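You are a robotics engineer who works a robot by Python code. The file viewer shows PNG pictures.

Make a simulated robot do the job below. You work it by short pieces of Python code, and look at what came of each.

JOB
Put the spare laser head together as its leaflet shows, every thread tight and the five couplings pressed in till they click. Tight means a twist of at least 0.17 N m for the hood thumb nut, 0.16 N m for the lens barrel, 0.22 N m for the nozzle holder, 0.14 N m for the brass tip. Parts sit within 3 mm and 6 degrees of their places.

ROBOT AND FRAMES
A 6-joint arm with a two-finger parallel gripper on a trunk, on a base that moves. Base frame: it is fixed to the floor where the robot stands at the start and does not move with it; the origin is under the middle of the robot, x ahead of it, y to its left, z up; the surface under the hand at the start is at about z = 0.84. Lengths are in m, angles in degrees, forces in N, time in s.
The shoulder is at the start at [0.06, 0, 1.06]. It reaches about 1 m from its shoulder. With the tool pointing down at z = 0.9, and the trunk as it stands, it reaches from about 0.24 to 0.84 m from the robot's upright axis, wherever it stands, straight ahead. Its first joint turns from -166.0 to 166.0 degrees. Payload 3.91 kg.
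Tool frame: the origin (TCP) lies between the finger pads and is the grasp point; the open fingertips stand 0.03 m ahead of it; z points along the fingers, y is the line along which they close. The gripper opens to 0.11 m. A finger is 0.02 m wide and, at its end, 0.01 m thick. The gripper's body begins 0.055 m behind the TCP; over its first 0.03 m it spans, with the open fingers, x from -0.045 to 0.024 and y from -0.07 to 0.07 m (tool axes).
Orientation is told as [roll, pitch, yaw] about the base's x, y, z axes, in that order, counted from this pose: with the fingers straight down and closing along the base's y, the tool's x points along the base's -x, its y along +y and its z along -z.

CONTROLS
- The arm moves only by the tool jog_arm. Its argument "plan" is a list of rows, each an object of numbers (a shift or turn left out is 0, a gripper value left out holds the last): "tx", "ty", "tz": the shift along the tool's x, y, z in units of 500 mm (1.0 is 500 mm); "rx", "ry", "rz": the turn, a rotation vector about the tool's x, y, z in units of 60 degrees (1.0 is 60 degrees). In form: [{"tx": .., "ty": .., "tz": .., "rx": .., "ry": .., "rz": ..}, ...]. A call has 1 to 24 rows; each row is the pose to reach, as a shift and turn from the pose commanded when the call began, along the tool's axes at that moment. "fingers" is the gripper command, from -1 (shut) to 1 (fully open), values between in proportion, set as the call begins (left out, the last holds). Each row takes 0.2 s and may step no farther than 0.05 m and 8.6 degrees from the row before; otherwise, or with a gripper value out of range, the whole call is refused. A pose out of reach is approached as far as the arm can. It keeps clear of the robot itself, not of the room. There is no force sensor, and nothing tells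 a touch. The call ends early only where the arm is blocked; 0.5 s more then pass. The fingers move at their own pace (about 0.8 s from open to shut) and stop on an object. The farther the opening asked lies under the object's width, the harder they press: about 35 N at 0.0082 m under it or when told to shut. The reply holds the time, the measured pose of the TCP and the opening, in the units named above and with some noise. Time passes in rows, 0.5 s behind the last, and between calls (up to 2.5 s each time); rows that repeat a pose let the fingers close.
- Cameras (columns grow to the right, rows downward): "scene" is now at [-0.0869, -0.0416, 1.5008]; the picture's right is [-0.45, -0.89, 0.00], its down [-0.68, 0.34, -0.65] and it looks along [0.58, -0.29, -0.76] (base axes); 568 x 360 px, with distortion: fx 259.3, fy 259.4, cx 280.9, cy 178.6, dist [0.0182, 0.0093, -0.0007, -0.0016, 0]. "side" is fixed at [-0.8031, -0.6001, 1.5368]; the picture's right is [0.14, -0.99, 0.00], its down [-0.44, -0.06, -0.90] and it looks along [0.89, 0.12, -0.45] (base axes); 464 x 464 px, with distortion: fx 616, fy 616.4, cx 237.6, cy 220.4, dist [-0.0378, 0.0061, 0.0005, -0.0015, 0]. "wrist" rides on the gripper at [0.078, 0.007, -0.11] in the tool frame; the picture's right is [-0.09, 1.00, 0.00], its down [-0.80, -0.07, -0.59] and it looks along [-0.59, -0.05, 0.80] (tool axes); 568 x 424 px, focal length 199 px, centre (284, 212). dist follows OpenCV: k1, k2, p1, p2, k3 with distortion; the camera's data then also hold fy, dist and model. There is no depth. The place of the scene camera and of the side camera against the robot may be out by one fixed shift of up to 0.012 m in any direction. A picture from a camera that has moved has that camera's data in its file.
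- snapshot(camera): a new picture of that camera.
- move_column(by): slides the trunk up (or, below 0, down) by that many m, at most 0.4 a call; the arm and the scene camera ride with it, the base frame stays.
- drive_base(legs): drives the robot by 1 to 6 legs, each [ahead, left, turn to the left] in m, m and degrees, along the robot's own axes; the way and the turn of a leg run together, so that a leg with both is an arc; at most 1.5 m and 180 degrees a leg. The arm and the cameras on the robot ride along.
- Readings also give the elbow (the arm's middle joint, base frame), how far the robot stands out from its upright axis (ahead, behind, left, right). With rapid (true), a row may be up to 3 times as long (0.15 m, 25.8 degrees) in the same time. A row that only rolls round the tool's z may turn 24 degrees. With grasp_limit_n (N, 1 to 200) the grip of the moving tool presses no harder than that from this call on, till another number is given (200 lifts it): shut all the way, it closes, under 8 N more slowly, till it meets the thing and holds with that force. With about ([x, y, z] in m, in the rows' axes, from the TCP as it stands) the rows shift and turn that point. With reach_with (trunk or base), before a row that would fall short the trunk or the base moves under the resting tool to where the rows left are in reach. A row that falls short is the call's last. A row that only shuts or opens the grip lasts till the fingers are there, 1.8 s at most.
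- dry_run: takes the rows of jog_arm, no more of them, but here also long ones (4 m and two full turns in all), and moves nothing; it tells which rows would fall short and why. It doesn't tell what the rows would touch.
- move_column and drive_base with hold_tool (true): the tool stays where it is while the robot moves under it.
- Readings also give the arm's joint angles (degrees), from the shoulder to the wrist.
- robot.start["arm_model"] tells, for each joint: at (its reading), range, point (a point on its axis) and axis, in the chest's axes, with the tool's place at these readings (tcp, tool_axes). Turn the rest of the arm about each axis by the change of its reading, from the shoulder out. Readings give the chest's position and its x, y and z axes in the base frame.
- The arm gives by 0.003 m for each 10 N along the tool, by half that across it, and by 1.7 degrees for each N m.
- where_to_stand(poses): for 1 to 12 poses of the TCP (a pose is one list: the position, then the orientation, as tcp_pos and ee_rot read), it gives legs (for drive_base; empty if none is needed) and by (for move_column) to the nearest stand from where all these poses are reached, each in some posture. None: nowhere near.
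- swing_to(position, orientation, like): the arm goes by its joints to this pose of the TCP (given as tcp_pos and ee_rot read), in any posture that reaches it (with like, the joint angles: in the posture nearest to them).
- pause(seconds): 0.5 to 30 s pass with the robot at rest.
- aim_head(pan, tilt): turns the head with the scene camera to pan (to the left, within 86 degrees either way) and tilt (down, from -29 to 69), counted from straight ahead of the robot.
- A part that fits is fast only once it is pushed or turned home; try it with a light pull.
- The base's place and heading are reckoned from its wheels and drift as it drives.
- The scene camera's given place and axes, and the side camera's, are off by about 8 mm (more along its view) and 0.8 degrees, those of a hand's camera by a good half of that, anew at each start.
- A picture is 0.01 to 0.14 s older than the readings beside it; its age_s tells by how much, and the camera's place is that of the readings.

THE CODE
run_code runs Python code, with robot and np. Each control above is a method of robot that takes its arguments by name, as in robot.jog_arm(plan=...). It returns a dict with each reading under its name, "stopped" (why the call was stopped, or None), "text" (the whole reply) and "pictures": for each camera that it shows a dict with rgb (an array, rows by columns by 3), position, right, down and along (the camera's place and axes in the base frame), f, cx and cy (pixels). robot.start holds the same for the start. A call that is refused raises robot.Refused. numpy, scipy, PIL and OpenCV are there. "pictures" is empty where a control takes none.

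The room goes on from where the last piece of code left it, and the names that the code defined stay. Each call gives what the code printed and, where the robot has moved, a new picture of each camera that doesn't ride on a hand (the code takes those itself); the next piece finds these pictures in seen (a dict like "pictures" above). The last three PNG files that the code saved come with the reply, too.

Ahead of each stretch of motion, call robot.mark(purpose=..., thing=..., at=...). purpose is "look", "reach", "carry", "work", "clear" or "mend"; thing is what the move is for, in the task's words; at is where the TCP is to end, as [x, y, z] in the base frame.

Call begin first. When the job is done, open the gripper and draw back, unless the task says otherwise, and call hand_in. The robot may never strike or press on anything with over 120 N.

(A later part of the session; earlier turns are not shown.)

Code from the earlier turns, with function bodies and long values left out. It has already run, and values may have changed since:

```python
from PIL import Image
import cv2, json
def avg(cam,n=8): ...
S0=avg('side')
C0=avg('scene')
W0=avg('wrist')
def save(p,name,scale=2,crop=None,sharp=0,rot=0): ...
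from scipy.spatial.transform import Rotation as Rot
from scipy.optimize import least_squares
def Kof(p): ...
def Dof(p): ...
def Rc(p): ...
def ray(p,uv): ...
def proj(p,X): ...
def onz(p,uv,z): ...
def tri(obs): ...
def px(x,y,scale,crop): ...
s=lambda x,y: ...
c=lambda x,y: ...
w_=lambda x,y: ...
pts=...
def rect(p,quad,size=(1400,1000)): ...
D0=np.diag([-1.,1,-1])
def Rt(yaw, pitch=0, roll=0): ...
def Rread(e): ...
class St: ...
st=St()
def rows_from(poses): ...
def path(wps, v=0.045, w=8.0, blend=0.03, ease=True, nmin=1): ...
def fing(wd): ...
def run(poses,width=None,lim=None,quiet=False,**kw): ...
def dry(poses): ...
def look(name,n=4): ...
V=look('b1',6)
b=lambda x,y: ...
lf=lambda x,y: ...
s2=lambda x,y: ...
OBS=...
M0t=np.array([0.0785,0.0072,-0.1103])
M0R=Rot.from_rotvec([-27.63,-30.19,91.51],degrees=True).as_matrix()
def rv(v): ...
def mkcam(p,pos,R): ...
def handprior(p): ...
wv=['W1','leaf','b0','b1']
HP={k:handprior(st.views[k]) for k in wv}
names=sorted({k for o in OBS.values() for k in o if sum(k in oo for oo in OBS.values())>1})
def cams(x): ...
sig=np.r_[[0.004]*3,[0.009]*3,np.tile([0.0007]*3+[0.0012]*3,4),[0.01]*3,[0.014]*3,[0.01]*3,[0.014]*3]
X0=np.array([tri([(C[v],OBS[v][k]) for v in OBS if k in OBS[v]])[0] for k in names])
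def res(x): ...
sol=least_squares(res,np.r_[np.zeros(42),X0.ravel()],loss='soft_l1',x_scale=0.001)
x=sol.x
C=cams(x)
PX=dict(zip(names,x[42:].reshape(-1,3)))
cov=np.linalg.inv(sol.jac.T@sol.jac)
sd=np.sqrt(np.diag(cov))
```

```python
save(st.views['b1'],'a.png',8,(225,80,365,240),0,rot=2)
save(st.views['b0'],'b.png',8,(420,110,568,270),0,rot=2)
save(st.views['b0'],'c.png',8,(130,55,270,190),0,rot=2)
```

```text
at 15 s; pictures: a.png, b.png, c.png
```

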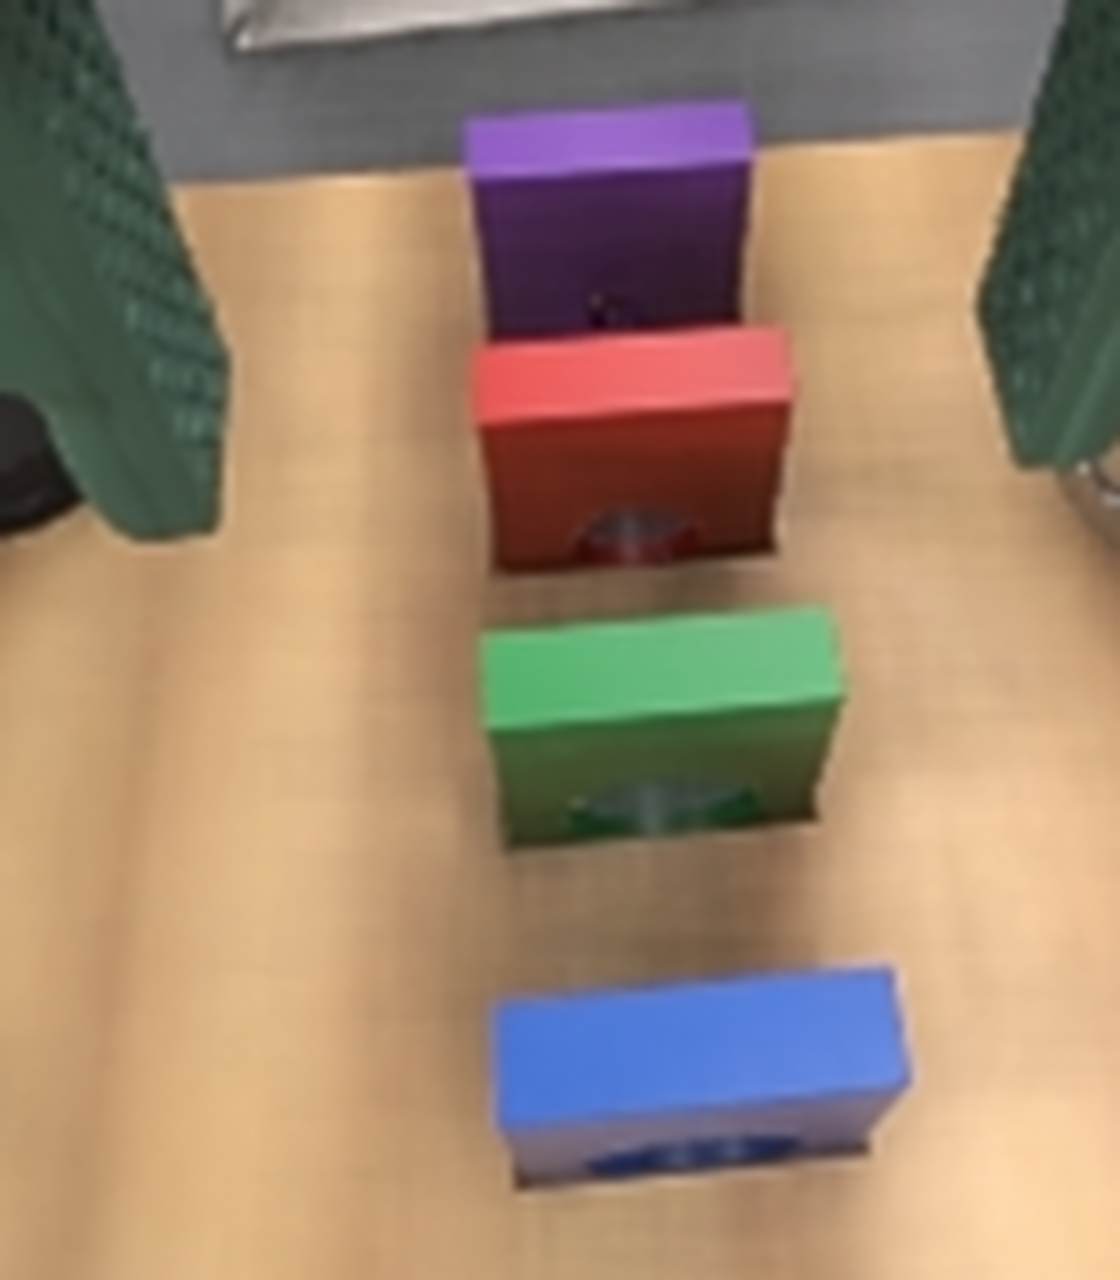

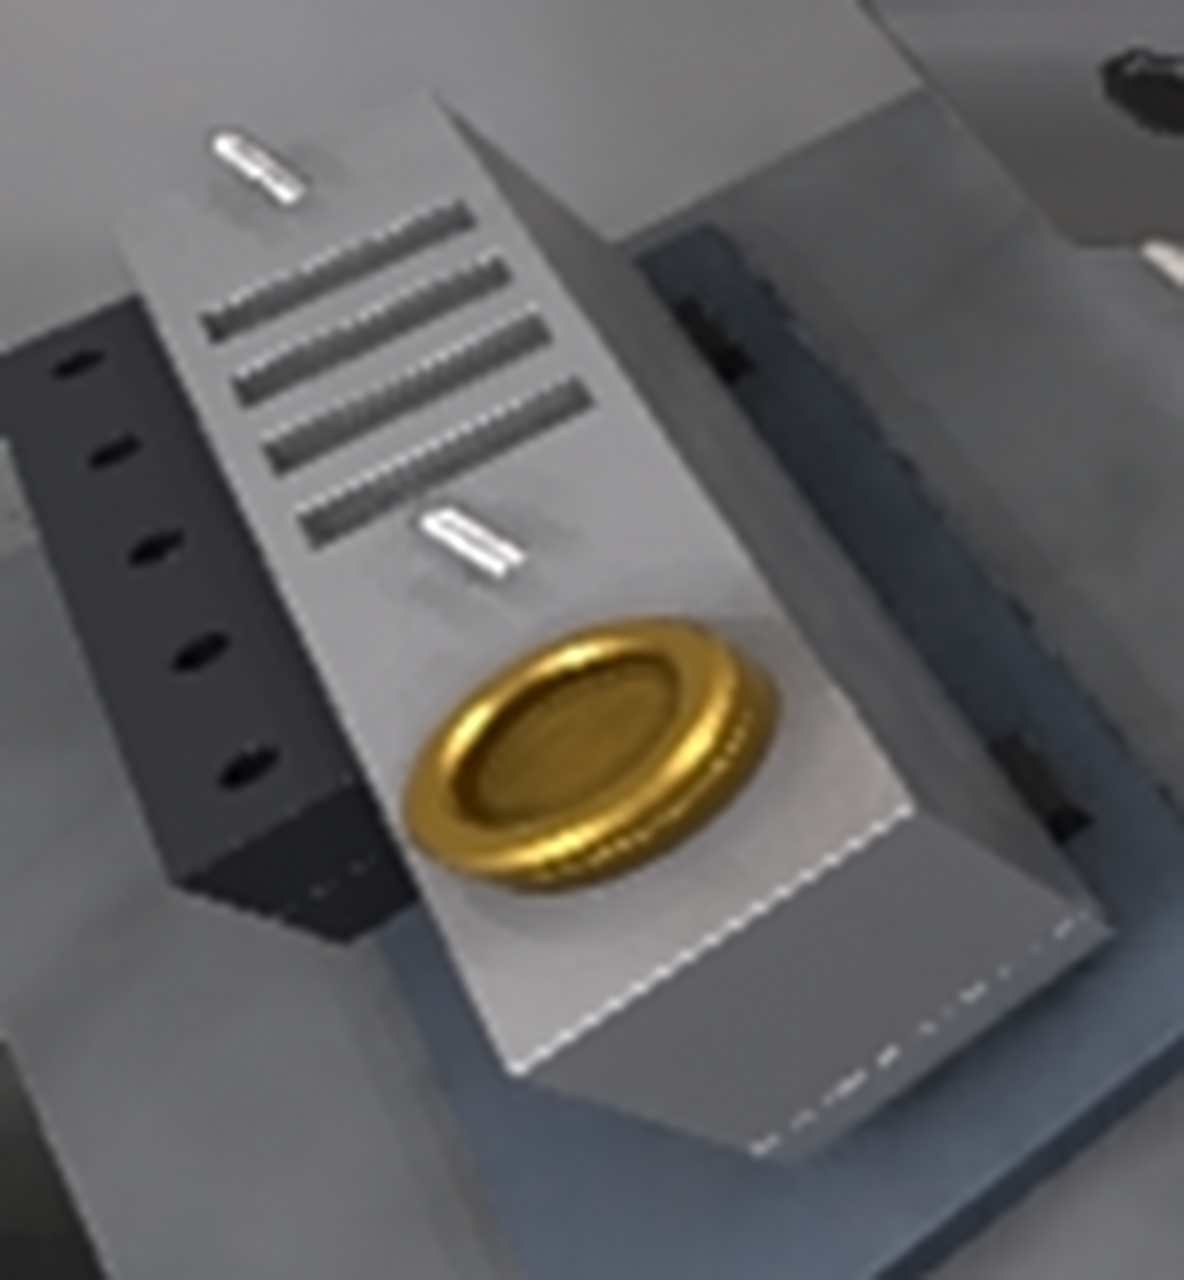

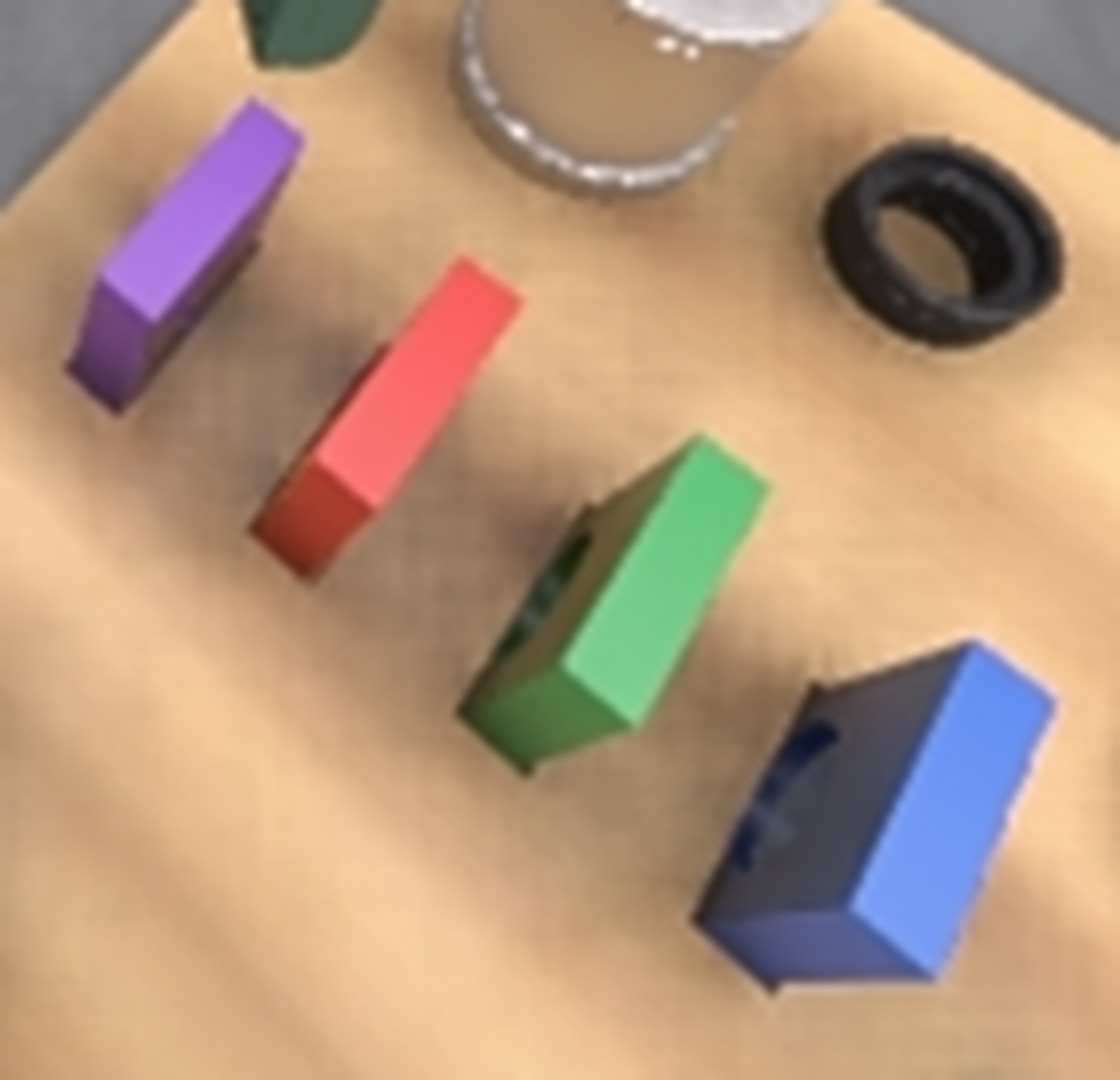

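```python
from scipy.ndimage import map_coordinates, spline_filter
PAR={};PRI={};EO=[];VW={}
def par(n,v,s): PAR[n]=float(v);PRI[n]=(float(v),s)
class Rec(dict):
    def __init__(s,d): s.d=d; s.used=set()
    def __getitem__(s,k): s.used.add(k); return s.d[k]
AX=['x','y','z','rx','ry','rz']
for a,v,sg in zip(AX,x[:6],[0.004]*3+[0.009]*3): par('m.'+a,0,sg); PAR['m.'+a]=v
def rod(v):
    return cv2.Rodrigues(np.array(v,float))[0]
def addview(k,p,fixed=False,prior=None,sp=0.0007,sr=0.0012):
    if fixed: VW[k]=dict(p=p,t=np.array(p['position']),R=Rc(p),fixed=True); sp=0.01;sr=0.014
    else:
        p['cx']=283.5;p['cy']=211.5
        t,R=prior or handprior(p); VW[k]=dict(p=p,t=t,R=R,fixed=False)
    for a,sg in zip(AX,[sp]*3+[sr]*3): par(k+'.'+a,0,sg)
    VW[k]['sp']=[spline_filter(p['f32'][:,:,i].astype(float),3) for i in range(3)]
def hand(P,k):
    v=VW[k]; return v['t']+np.array([P[k+'.x'],P[k+'.y'],P[k+'.z']]), rod([P[k+'.rx'],P[k+'.ry'],P[k+'.rz']])@v['R']
def mount(P): return M0t+np.array([P['m.x'],P['m.y'],P['m.z']]), rod([P['m.rx'],P['m.ry'],P['m.rz']])@M0R
def ctx(P,k):
    t,R=hand(P,k)
    if VW[k]['fixed']: return dict(k=k,c=t,Rc=R,t=None,R=None)
    mt,mR=mount(P); return dict(k=k,c=t+R@mt,Rc=R@mR,t=t,R=R)
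def cam(k): c=ctx(PAR,k); return mkcam(VW[k]['p'],c['c'],c['Rc'])
def prj(c,X):
    p=VW[c['k']]['p']; Y=(X-c['c'])@c['Rc']; x=Y[:,0]/Y[:,2]; y=Y[:,1]/Y[:,2]
    if 'dist' in p:
        k1,k2,p1,p2,k3=p['dist']; r2=x*x+y*y; f=1+k1*r2+k2*r2**2
        x,y=x*f+2*p1*x*y+p2*(r2+2*x*x), y*f+p1*(r2+2*y*y)+2*p2*x*y
    return np.stack([p['f']*x+p['cx'],p.get('fy',p['f'])*y+p['cy']],1)
def edge(k,f,t0=0.12,t1=0.88,tag='',sg=0.15,pol=0,thr=6,dof=2):
    o=dict(k=k,f=f,t0=t0,t1=t1,tag=tag,sg=sg,pol=pol,thr=thr,dof=dof,kind='e',t=None); EO.append(o); return o
def point(k,f,uv,tag='',sg=0.4):
    o=dict(k=k,f=f,tag=tag,kind='p',t=np.zeros(2),m=np.array([uv,uv],float),n=np.eye(2),s=sg,sg=sg); EO.append(o); return o
def handmask(k):
    v=VW[k]
    if 'mask' in v: return v['mask']
    p=v['p']; H,W=p['rgb'].shape[:2]; m=np.zeros((H,W),np.uint8)
    if not v['fixed']:
        cv2.fillPoly(m,[np.int32([[116,292],[130,252],[145,248],[438,234],[462,250],[474,285],[568,400],[568,424],[40,424]])],1)
        mt,mR=mount(PAR); c=dict(k=k,c=mt,Rc=mR); w=p['read']['gripper_width']/2
        for sgn in(-1,1):
            for (z0,z1,th) in((0.0,0.0305,0.0115),(-0.06,0.003,0.019)):
                X=np.array([[xx,sgn*(w+yy),zz] for xx in(-.0105,.0105) for yy in(0,th) for zz in(z0,z1)])
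                cv2.fillConvexPoly(m,cv2.convexHull(np.int32(np.round(prj(c,X)))),1)
        m=cv2.dilate(m,np.ones((3,3),np.uint8))
    v['mask']=m; return m
def measure(o,srch=1.5):
    if o['kind']!='e': return
    k=o['k']; c=ctx(PAR,k); f=o['f']
    u=prj(c,f(PAR,np.linspace(o['t0'],o['t1'],30),c)); L=np.linalg.norm(np.diff(u,axis=0),axis=1).sum()
    t=np.linspace(o['t0'],o['t1'],int(np.clip(L/1.0,4,70)))
    X=f(PAR,t,c); u=prj(c,X); d=prj(c,f(PAR,t+1e-4,c))-u; d/=np.linalg.norm(d,axis=1)[:,None]+1e-12; n=np.stack([-d[:,1],d[:,0]],1)
    m=handmask(k); H,W=m.shape; ok=(u[:,0]>2)&(u[:,0]<W-3)&(u[:,1]>2)&(u[:,1]<H-3)&((X-c['c'])@c['Rc'][:,2]>0.02)
    if not o.get('nomask'): ok[ok]&=m[np.round(u[ok,1]).astype(int),np.round(u[ok,0]).astype(int)]==0
    if o.get('vis'): ok&=o['vis'](X,u,c)
    t,u,n=t[ok],u[ok],n[ok]
    if len(t)<3: o['t']=None; return
    s=np.arange(-srch-1,srch+1.001,0.125); Q=u[:,None,:]+s[None,:,None]*n[:,None,:]
    I=np.stack([map_coordinates(sp,[Q[...,1],Q[...,0]],order=3,prefilter=False,mode='nearest') for sp in VW[k]['sp']],-1)
    G=(I[:,8:]-I[:,:-8]); s2_=s[4:-4]
    g=np.sqrt((G**2).mean(-1)) if not o['pol'] else np.maximum(o['pol']*G.mean(-1),0)
    pk=(g[:,1:-1]>=g[:,:-2])&(g[:,1:-1]>g[:,2:]); sc=np.where(pk,g[:,1:-1]*np.exp(-0.5*(s2_[1:-1]/srch)**2),0)
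    j=sc.argmax(1)+1; i=np.arange(len(t)); a,b_,c_=g[i,j-1],g[i,j],g[i,j+1]
    off=s2_[j]+0.125*0.5*(a-c_)/(a-2*b_+c_-1e-9); ok=(sc.max(1)>0)&(b_>o['thr'])
    if ok.sum()<3: o['t']=None; return
    o['t']=t[ok];o['n']=n[ok];o['m']=u[ok]+off[ok,None]*n[ok]; o['s']=o['sg']*np.sqrt(max(ok.sum()/o['dof'],1))
def resid(o,P,c=None):
    c=c or ctx(P,o['k']); return ((prj(c,o['f'](P,o['t'],c))-o['m'])*o['n']).sum(1)
SD={}
def solve(obs=None,free=None,srch=(2,1.3,1.0),its=2,verbose=False):
    obs=EO if obs is None else obs
    for sr in srch:
        if sr: 
            for o in obs: measure(o,sr)
        act=[o for o in obs if o['t'] is not None]
        for o in act:
            R_=Rec(PAR); o['f'](R_,o['t'],ctx(PAR,o['k'])); o['dep']=R_.used
        vd={}
        for k in {o['k'] for o in act}: R_=Rec(PAR); ctx(R_,k); vd[k]=R_.used
        nm=sorted(set().union(*[o['dep'] for o in act],*vd.values()))
        if free is not None: nm=[n for n in nm if free(n)]
        ix={n:i for i,n in enumerate(nm)}
        for it in range(its):
            A=np.diag([1/PRI[n][1]**2 for n in nm]); g=np.array([(PAR[n]-PRI[n][0])/PRI[n][1]**2 for n in nm])
            cc={}
            for k in vd:
                cc[k,None]=ctx(PAR,k)
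                for n in vd[k]:
                    if n in ix: v0=PAR[n];PAR[n]=v0+1e-6;cc[k,n]=ctx(PAR,k);PAR[n]=v0
            for o in act:
                k=o['k']; r0=resid(o,PAR,cc[k,None]); dn=[n for n in o['dep']|vd[k] if n in ix]
                if not dn: continue
                J=np.empty((len(r0),len(dn)))
                for j,n in enumerate(dn):
                    v0=PAR[n];PAR[n]=v0+1e-6; J[:,j]=(resid(o,PAR,cc.get((k,n),cc[k,None]))-r0)/1e-6; PAR[n]=v0
                cs=max(0.35*(sr or 1),o['sg']*1.5) if o['kind']=='e' else o['sg']*2.5
                w=1/(1+(r0/cs)**2)/o['s']**2; ii=[ix[n] for n in dn]
                A[np.ix_(ii,ii)]+=J.T@(J*w[:,None]); g[ii]+=J.T@(w*r0)
            d=-np.linalg.solve(A,g)
            for n in nm: PAR[n]+=d[ix[n]]
    cv=np.linalg.inv(A); SD.update(zip(nm,np.sqrt(np.diag(cv)))); st.cov=(nm,cv)
    for o in act: o['r']=resid(o,PAR)
def show(pre):
    print(' '.join('%s=%.2f(%.2f)'%(n,(np.degrees(PAR[n]) if isang(n) else PAR[n]*1000),(np.degrees(SD.get(n,0)) if isang(n) else SD.get(n,0)*1000)) for n in PAR if n.startswith(pre)))
def isang(n): return n.split('.')[-1] in('rx','ry','rz','a')
def overlay(k,name,crop,scale=8,obs=None,extra=(),rot=2,gain=1.0):
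    im=VW[k]['p']['rgb']; crop=[max(int(crop[0]),0),max(int(crop[1]),0),int(crop[2]),int(crop[3])]
    im=im[crop[1]:crop[3],crop[0]:crop[2]]
    if gain!=1: im=(255*(im/255.)**(1/gain)).astype(np.uint8)
    im=cv2.resize(im,None,fx=scale,fy=scale,interpolation=cv2.INTER_CUBIC); c=ctx(PAR,k)
    T=lambda u:np.int32(np.round(((u-crop[:2]+0.5)*scale-0.5)*16))
    for o in (EO if obs is None else obs):
        if o['k']!=k: continue
        if o['kind']=='e':
            cv2.polylines(im,[T(prj(c,o['f'](PAR,np.linspace(o['t0'],o['t1'],60),c)))],False,(0,255,255),1,cv2.LINE_AA,4)
        if o['t'] is not None:
            for u in T(o['m']): cv2.circle(im,tuple(int(a) for a in u),20,(255,0,255),-1,cv2.LINE_AA,4)
    for X in extra:
        if callable(X): X=X(PAR,np.linspace(0,1,80),c)
        cv2.polylines(im,[T(prj(c,np.array(X)))],False,(255,255,0),1,cv2.LINE_AA,4)
    if not VW[k]['fixed'] and rot: im=np.rot90(im,rot)
    im=np.ascontiguousarray(im)
    if name: Image.fromarray(im).save(name)
    return im
def around(k,X,hw,hh=None):
    u=prj(ctx(PAR,k),np.array([X],float))[0]; hh=hh or hw; return (u[0]-hw,u[1]-hh,u[0]+hw,u[1]+hh)
def report(obs=None,lim=0.3):
    for o in (EO if obs is None else obs):
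        if o['t'] is not None and abs(np.median(o['r']))>lim: print(o['k'],o['tag'],len(o['t']),np.round(np.median(o['r']),2),np.round(np.std(o['r']),2))
# frames and curves
def val(P,a): return a(P) if callable(a) else (P[a] if isinstance(a,str) else a)
def wframe(n): return lambda P,c:(np.array([P[n+'.x'],P[n+'.y'],P[n+'.z']]),rod([0,0,P[n+'.a']]))
def rframe(n): return lambda P,c:(np.array([P[n+'.x'],P[n+'.y'],P[n+'.z']]),np.eye(3))
def seg(fr,ab):
    def f(P,t,c):
        o,R=fr(P,c); a,b_=np.array(ab(P),float); return o+(a+t[:,None]*(b_-a))@R.T
    return f
def circ(fr,r,z=0,xy=(0,0)):
    # t=0 is the side facing away from the camera, t=0.5 the side toward it
    def f(P,t,c):
        o,R=fr(P,c); o=o+R@np.array([val(P,xy[0]),val(P,xy[1]),val(P,z)]); d=R.T@(o-c['c']); a=np.arctan2(d[1],d[0])+2*np.pi*t
        return o+val(P,r)*np.stack([np.cos(a),np.sin(a),0*a],1)@R.T
    return f
def sil(fr,r0,z0,r1,z1,side,xy=(0,0)):
    def f(P,t,c):
        o,R=fr(P,c); o=o+R@np.array([val(P,xy[0]),val(P,xy[1]),0]); e=R.T@(c['c']-o); ra,rb,za,zb=val(P,r0),val(P,r1),val(P,z0),val(P,z1)
        re=ra+(rb-ra)*(e[2]-za)/(zb-za); a=np.arctan2(e[1],e[0])+side*np.arccos(np.clip(re/np.hypot(e[0],e[1]),-1,1))
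        r_=ra+t*(rb-ra); return o+np.stack([r_*np.cos(a),r_*np.sin(a),za+t*(zb-za)],1)@R.T
    return f
def rectE(k,fr,cx,cy,hx,hy,z,tag,sides=(0,1,2,3),**kw):
    S=[(1,-1),(1,1),(-1,1),(-1,-1)]; out=[]
    for i in sides:
        a,b_=S[i],S[(i+1)%4]
        out.append(edge(k,seg(fr,lambda P,a=a,b_=b_:[[val(P,cx)+q[0]*val(P,hx),val(P,cy)+q[1]*val(P,hy),val(P,z)] for q in(a,b_)]),tag=tag+str(i),**kw))
    return out
for i,k in enumerate(wv):
    addview(k,st.views[k])
    for a,v in zip(AX,x[6+6*i:12+6*i]): PAR[k+'.'+a]=v
for i,(k,p) in enumerate((('side',S0),('scene0',C0))):
    addview(k,p,True)
    for a,v in zip(AX,x[30+6*i:36+6*i]): PAR[k+'.'+a]=v
del OBS['leaf']['leafTR']
for n in names:
    for a,v in zip('xyz',PX[n]): par('p_'+n+'.'+a,v,0.05)
    for k in OBS:
        if n in OBS[k]: point(k,lambda P,t,c,n=n:np.array([[P['p_'+n+'.'+a] for a in 'xyz']]*len(t)),OBS[k][n],n,0.5)
# first guesses of the shapes
a8=lambda x,y,cr:(cr[2]-(x+.5)/8-.5,cr[3]-(y+.5)/8-.5)
cr=(225,80,365,240)
print([onz(cam('b1'),a8(*q,cr),0.9045) for q in[(481,634),(830,606),(847,695),(485,730)]])
cr=(420,110,568,270); A_=np.radians(51.3); e1=np.array([np.cos(A_),np.sin(A_),0]); e2=np.array([-np.sin(A_),np.cos(A_),0]); O=PX['seat']
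loc=lambda X:np.array([(X-O)@e1,(X-O)@e2,X[2]])*1000
for q in[(197,318),(463,198),(477,226),(215,347),(295,520),(580,373),(597,405),(314,552),(512,1078),(915,806),(433,90),(113,222),(290,195),(510,566)]: print(q,loc(onz(cam('b0'),a8(*q,cr),0.9165)))
for n in('h1','h2','h3','h4','h5'): print(n,loc(PX[n]))
```

```text
[array([ 0.3608, -0.5202,  0.9045]), array([ 0.3943, -0.5485,  0.9045]), array([ 0.3871, -0.5574,  0.9045]), array([ 0.3532, -0.5295,  0.9045])]
(197, 318) [172.7021  23.2892 916.5   ]
(463, 198) [172.8108 -21.839  916.5   ]
(477, 226) [161.1952 -21.2251 916.5   ]
(215, 347) [160.8922  22.8168 916.5   ]
(295, 520) [100.2997  23.5019 916.5   ]
(580, 373) [101.0197 -22.0342 916.5   ]
(597, 405) [ 89.7622 -21.5135 916.5   ]
(314, 552) [ 89.5335  23.1248 916.5   ]
(512, 1078) [-40.4229  29.06   916.5   ]
(915, 806) [-40.0168 -27.2378 916.5   ]
(433, 90) [216.9944 -27.9162 916.5   ]
(113, 222) [217.9601  28.2869 916.5   ]
(290, 195) [200.5776   1.9552 916.5   ]
(510, 566) [ 60.4101   1.0679 916.5   ]
h1 [201.7015  49.0354 901.6327]
h2 [166.8238  49.0897 902.3891]
h3 [132.3471  48.7953 903.184 ]
h4 [ 98.5718  48.6188 903.345 ]
h5 [ 63.9358  48.7255 903.7579]
at 15 s; pictures: none, as the robot has not moved
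```

```python
for n,v,sg in [('B.x',O[0],.01),('B.y',O[1],.01),('B.z',0.9165,.01),('B.a',A_,.05),('B.s0',.131,.005),('B.sp',.0239,.002),('B.sx',.006,.002),('B.sy',.0225,.002),('B.hw',.028,.003),('B.x0',-.040,.004),('B.x1',.217,.005),
  ('B.h0',.132,.005),('B.hp',.0344,.002),('B.hy',.0485,.004),('B.hz',-.0135,.004),('B.hr',.0038,.002),('B.ri',.0155,.003),('B.ro',.0225,.003),('B.rz_',.011,.004),('B.sd',.070,.003),('B.sr',.003,.001),('B.sh',.016,.004),('B.mw',.063,.004)]: par(n,v,sg)
FB=wframe('B')
def slotx(i): return lambda P:P['B.s0']+(1.5-i)*P['B.sp']   # 0 green,1 purple,2 blue,3 red
def holex(i): return lambda P:P['B.h0']+(2-i)*P['B.hp']     # 0 red,1 blue,2 green,3 white,4 yellow
def studx(i): return lambda P:P['B.s0']+(1-2*i)*P['B.sd']
def bodyE(k,slots=(0,1,2,3),holes=(0,1,2,3,4),sides=(0,1,2,3),seat=True):
    out=[]
    for i in slots: out+=rectE(k,FB,slotx(i),0,'B.sx','B.sy',0,'slot%d_'%i,sg=0.2,pol=-1)
    for i in holes: out.append(edge(k,circ(FB,'B.hr','B.hz',(holex(i),'B.hy')),0,0.98,'hole%d'%i,pol=-1,thr=3,dof=3))
    out+=rectE(k,FB,lambda P:(P['B.x0']+P['B.x1'])/2,0,lambda P:(P['B.x1']-P['B.x0'])/2,'B.hw',0,'top',sides=sides,sg=0.25,t0=0.04,t1=0.96)
    return out
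for k in('W1','b0'): bodyE(k,sides=(1,2,3))
par('S.hx',.0058,.001);par('S.hy',.022,.001);par('S.z',.9045,.005)
def sframe(n): return lambda P,c:(np.array([P[n+'.x'],P[n+'.y'],P['S.z']]),rod([0,0,P[n+'.a']]))
for n in('purple','red','green','blue'):
    par(n+'.x',PX[n][0],.01);par(n+'.y',PX[n][1],.01);par(n+'.a',np.radians(49.9),.05)
    for k in('b0','b1','W1')+(('leaf',) if n=='purple' else ()): rectE(k,sframe(n),0,0,'S.hx','S.hy',0,n,sg=0.12 if k!='W1' else 0.2)
par('Bd.x',PX['boardFL'][0],.01);par('Bd.y',PX['boardFL'][1],.01);par('Bd.z',.856,.01);par('Bd.a',np.radians(49.9),.05);par('Bd.d',.38,.02)
FBd=wframe('Bd')
edge('b0',seg(FBd,lambda P:[[0,0,0],[0,-.36,0]]),0.03,0.9,'boardL');edge('b1',seg(FBd,lambda P:[[0,0,0],[0,-.36,0]]),0.03,0.4,'boardL')
edge('b0',seg(FBd,lambda P:[[0,0,0],[-.46,0,0]]),0.02,0.5,'boardF');edge('b1',seg(FBd,lambda P:[[0,0,0],[-.46,0,0]]),0.02,0.9,'boardF')
solve(srch=(2,1.3,1)); show('m.');show('B.');show('S.');show('green');show('Bd');report()
overlay('b0','a.png',(420,110,568,270));overlay('b1','b.png',(190,80,390,240),6);overlay('W1','c.png',(220,70,390,205),8)
```

```text
m.x=1.02(1.25) m.y=-0.70(1.25) m.z=2.10(1.59) m.rx=0.65(0.09) m.ry=-0.11(0.08) m.rz=0.45(0.15)
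B.x=420.08(2.04) B.y=-156.18(2.35) B.z=918.87(1.74) B.a=51.05(0.16) B.s0=131.75(2.58) B.sp=23.98(0.13) B.sx=9.24(0.15) B.sy=19.70(0.10) B.hw=28.18(0.17) B.x0=-40.23(2.58) B.x1=217.00(5.00) B.h0=131.37(2.58) B.hp=34.22(0.13) B.hy=46.46(0.20) B.hz=-15.69(0.29) B.hr=3.37(0.13) B.ri=15.50(0.00) B.ro=22.50(0.00) B.rz_=11.00(0.00) B.sd=70.00(0.00) B.sr=3.00(0.00) B.sh=16.00(0.00) B.mw=63.00(0.00)
S.hx=5.98(0.03) S.hy=21.98(0.07) S.z=904.74(1.61)
green.x=374.68(0.89) green.y=-539.33(1.21) green.a=49.79(0.28)
Bd.x=283.86(1.25) Bd.y=-305.62(1.42) Bd.z=856.10(1.78) Bd.a=49.71(0.17) Bd.d=380.00(0.00)
W1 bFR 2 0.38 0.55
b0 barrel 2 -0.35 0.17
W1 black 2 -0.49 0.69
b0 blue 2 0.47 0.54
b0 boardFL 2 0.45 0.04
b1 boardFL 2 -0.31 0.11
W1 boardFL 2 -0.66 0.07
W1 h2 2 0.43 0.46
W1 h5 2 0.32 0.38
b0 holder 2 -0.39 0.32
W1 holder 2 0.47 0.21
scene0 leafBR 2 0.32 0.04
side leafTL 2 -0.37 0.01
side orange 2 0.31 0.09
side plFR 2 -0.31 0.21
leaf purple 2 0.57 0.22
W1 seat 2 0.69 0.82
W1 slot2_1 3 0.93 0.46
W1 slot3_3 4 1.24 0.41
W1 hole0 4 -1.03 0.86
W1 top1 70 -0.84 0.27
W1 top3 70 0.38 0.2
b0 slot1_1 4 -0.3 0.35
b0 slot1_3 4 -0.31 0.52
b0 slot3_1 3 0.97 0.06
at 15 s; pictures: a.png, b.png, c.png
```

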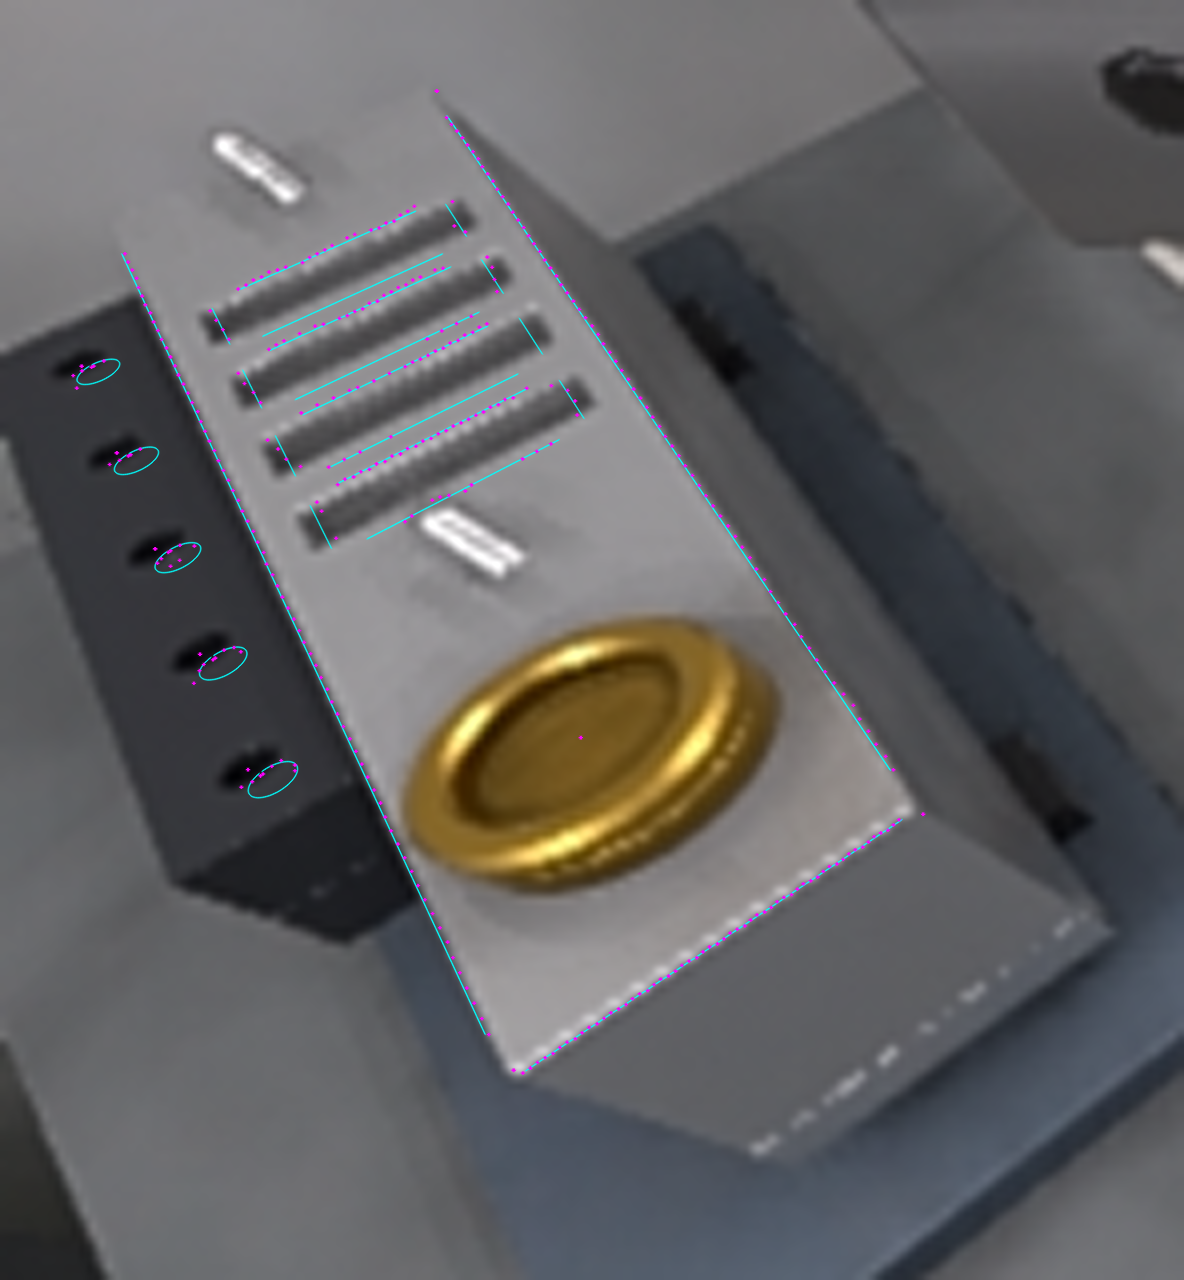

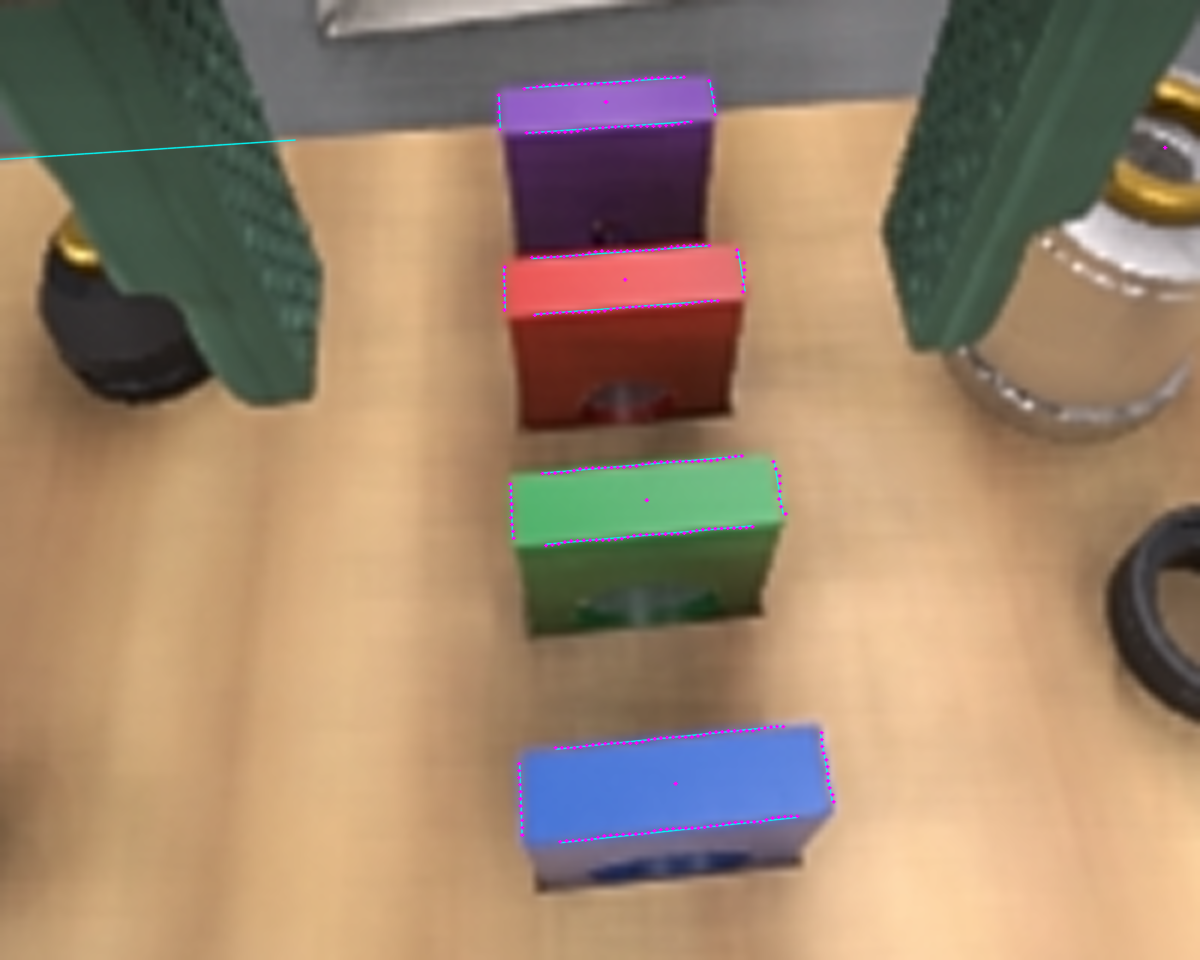

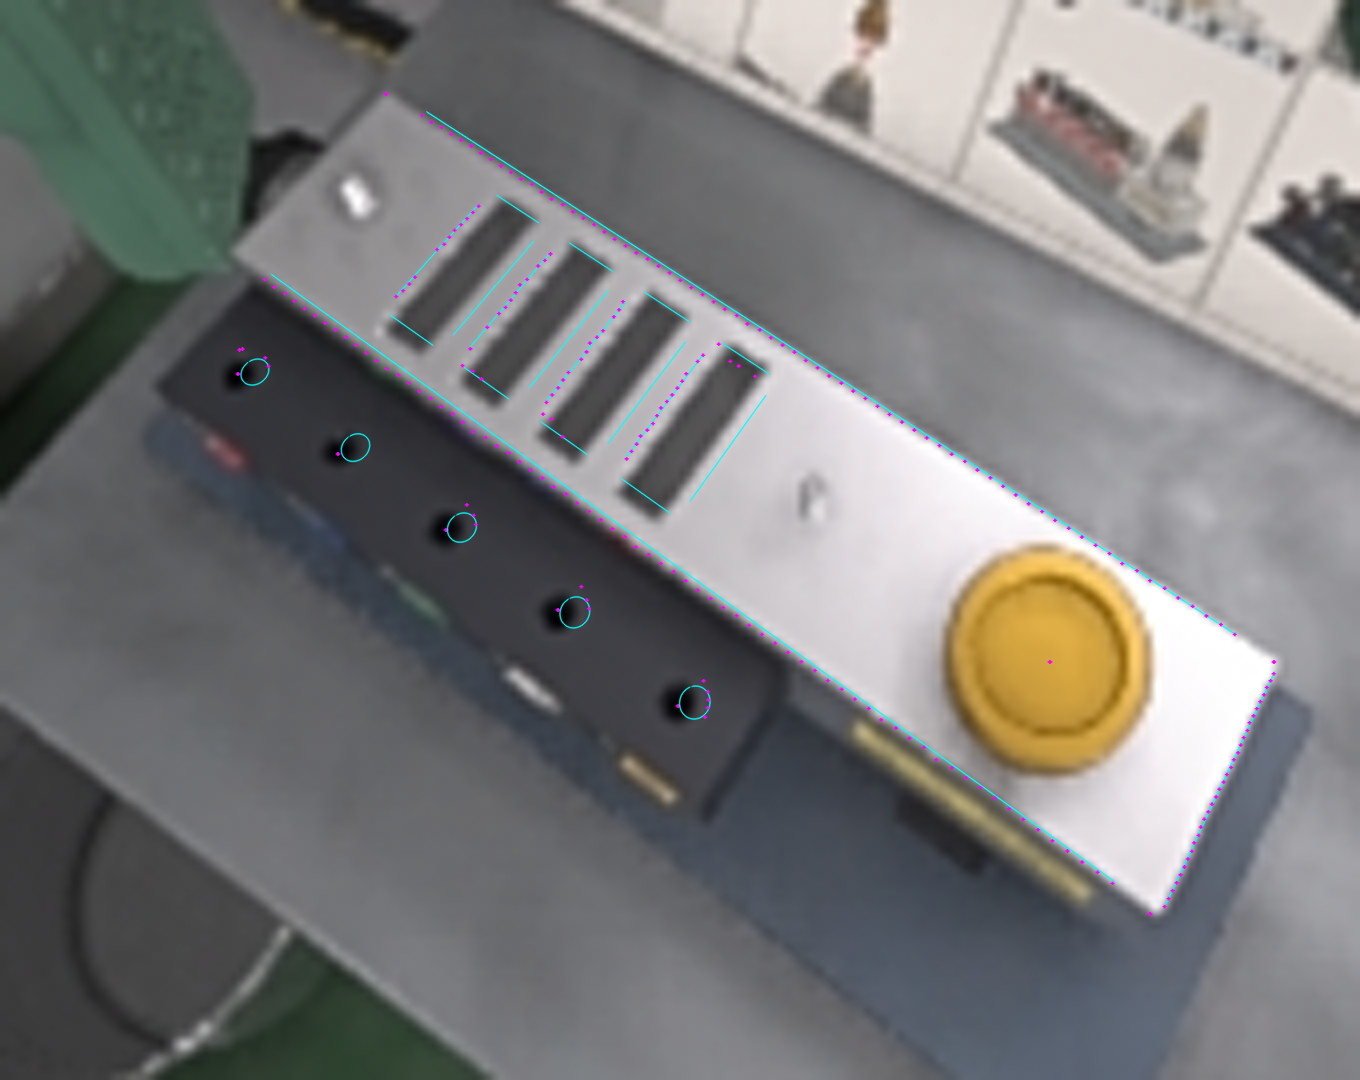

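```python
for o in EO:
    if o.get('pol')==-1: o['pol']=1
for n in list(PAR):
    if n.startswith('B.'): PAR[n]=PRI[n][0]
for i,k in enumerate(wv):
    for a,v in zip(AX,x[6+6*i:12+6*i]): PAR[k+'.'+a]=v
for a,v in zip(AX,x[:6]): PAR['m.'+a]=v
def bodyE(k,slots=(0,1,2,3),holes=(0,1,2,3,4),sides=(1,2,3)):
    out=[]
    for i in slots: out+=rectE(k,FB,slotx(i),0,'B.sx','B.sy',0,'slot%d_'%i,sg=0.2,pol=1)
    for i in holes: out.append(edge(k,circ(FB,'B.hr','B.hz',(holex(i),'B.hy')),0,0.98,'hole%d'%i,pol=1,thr=3,dof=3))
    out+=rectE(k,FB,lambda P:(P['B.x0']+P['B.x1'])/2,0,lambda P:(P['B.x1']-P['B.x0'])/2,'B.hw',0,'top',sides=sides,sg=0.25,t0=0.04,t1=0.96)
    return out
def obj(n,X,**d):
    for a,v in zip('xyz',X): par(n+'.'+a,v,0.01)
    for a,v in d.items(): par(n+'.'+a,v,0.004)
    return rframe(n)
F=obj('orange',PX['orange'],ro=.018,ri=.011)
for k in('b0','b1'): edge(k,circ(F,'orange.ro'),-0.2,0.2,'or_o'); edge(k,circ(F,'orange.ri'),0.3,0.7,'or_i')
for n,vs in(('cblue',('b0','b1','W1')),('cyel',('b1','W1')),('cwhite',('b1',)),('nutA',('b1','W1')),('ceramic',('b0',))):
    F=obj(n,PX[n],ri=.0035)
    for k in vs: edge(k,circ(F,n+'.ri'),0,0.98,n,pol=1,dof=3)
    if n in('cwhite','ceramic'): point('side',lambda P,t,c,F=F:np.array([F(P,c)[0]]*len(t)),OBS['side'][n],n,0.5)
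for n,v,sg in[('F.g',0,.0007),('F.hx',.0095,.002),('F.z',.030,.0004),('F.x',0,.0002),('F.y',0,.0002),('F.hx2',.010,.002)]: par(n,v,sg)
FH=lambda P,c:(c['t'],c['R'])
def fingE(k):
    w=VW[k]['p']['read']['gripper_width']/2; out=[]
    for sg in(-1,1):
        Y=lambda P,sg=sg:P['F.y']+sg*(w+P['F.g'])
        out.append(edge(k,seg(FH,lambda P,Y=Y:[[P['F.x']-P['F.hx'],Y(P),P['F.z']],[P['F.x']+P['F.hx'],Y(P),P['F.z']]]),0.15,0.85,'ftip%d'%sg))
        out.append(edge(k,seg(FH,lambda P,Y=Y,sg=sg:[[P['F.x']+P['F.hx'],Y(P)+sg*.001,P['F.z']],[P['F.x']+P['F.hx'],Y(P)+sg*.006,P['F.z']]]),0,1,'fnear%d'%sg))
        out.append(edge(k,seg(FH,lambda P,Y=Y:[[P['F.x']-P['F.hx'],Y(P),P['F.z']],[P['F.x']-P['F.hx2'],Y(P),P['F.z']-.03]]),0.1,0.9,'ffar%d'%sg))
    for o in out:o['nomask']=True
    return out
solve(srch=(2,1.3,1)); show('m.');show('B.');report()
fo=fingE('b1')+fingE('leaf')+fingE('b0')
overlay('b0','a.png',(420,110,568,270));overlay('b1','b.png',(190,150,390,250),7,obs=fo);overlay('leaf','c.png',(170,150,410,250),6,obs=fo)
```

```text
m.x=1.08(1.16) m.y=-1.05(1.20) m.z=2.05(1.47) m.rx=0.66(0.09) m.ry=-0.17(0.08) m.rz=0.40(0.14)
B.x=420.56(1.98) B.y=-155.77(2.33) B.z=918.57(1.58) B.a=51.26(0.15) B.s0=131.21(2.57) B.sp=24.00(0.10) B.sx=5.69(0.09) B.sy=22.19(0.07) B.hw=28.28(0.14) B.x0=-41.06(2.57) B.x1=217.00(5.00) B.h0=133.36(2.58) B.hp=34.03(0.10) B.hy=47.88(0.14) B.hz=-13.90(0.19) B.hr=3.59(0.05) B.ri=15.50(0.00) B.ro=22.50(0.00) B.rz_=11.00(0.00) B.sd=70.00(0.00) B.sr=3.00(0.00) B.sh=16.00(0.00) B.mw=63.00(0.00)
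side bFR 2 0.34 0.27
b0 barrel 2 -0.4 0.2
W1 black 2 -0.42 0.68
b0 blue 2 0.47 0.54
b0 boardFL 2 0.63 0.04
b1 boardFL 2 -0.42 0.13
W1 boardFL 2 -0.88 0.07
b0 holder 2 -0.31 0.3
W1 holder 2 0.42 0.2
scene0 leafBR 2 0.33 0.04
leaf purple 2 0.57 0.22
W1 seat 2 0.38 0.54
W1 blue2 18 -0.45 0.33
at 15 s; pictures: a.png, b.png, c.png
```

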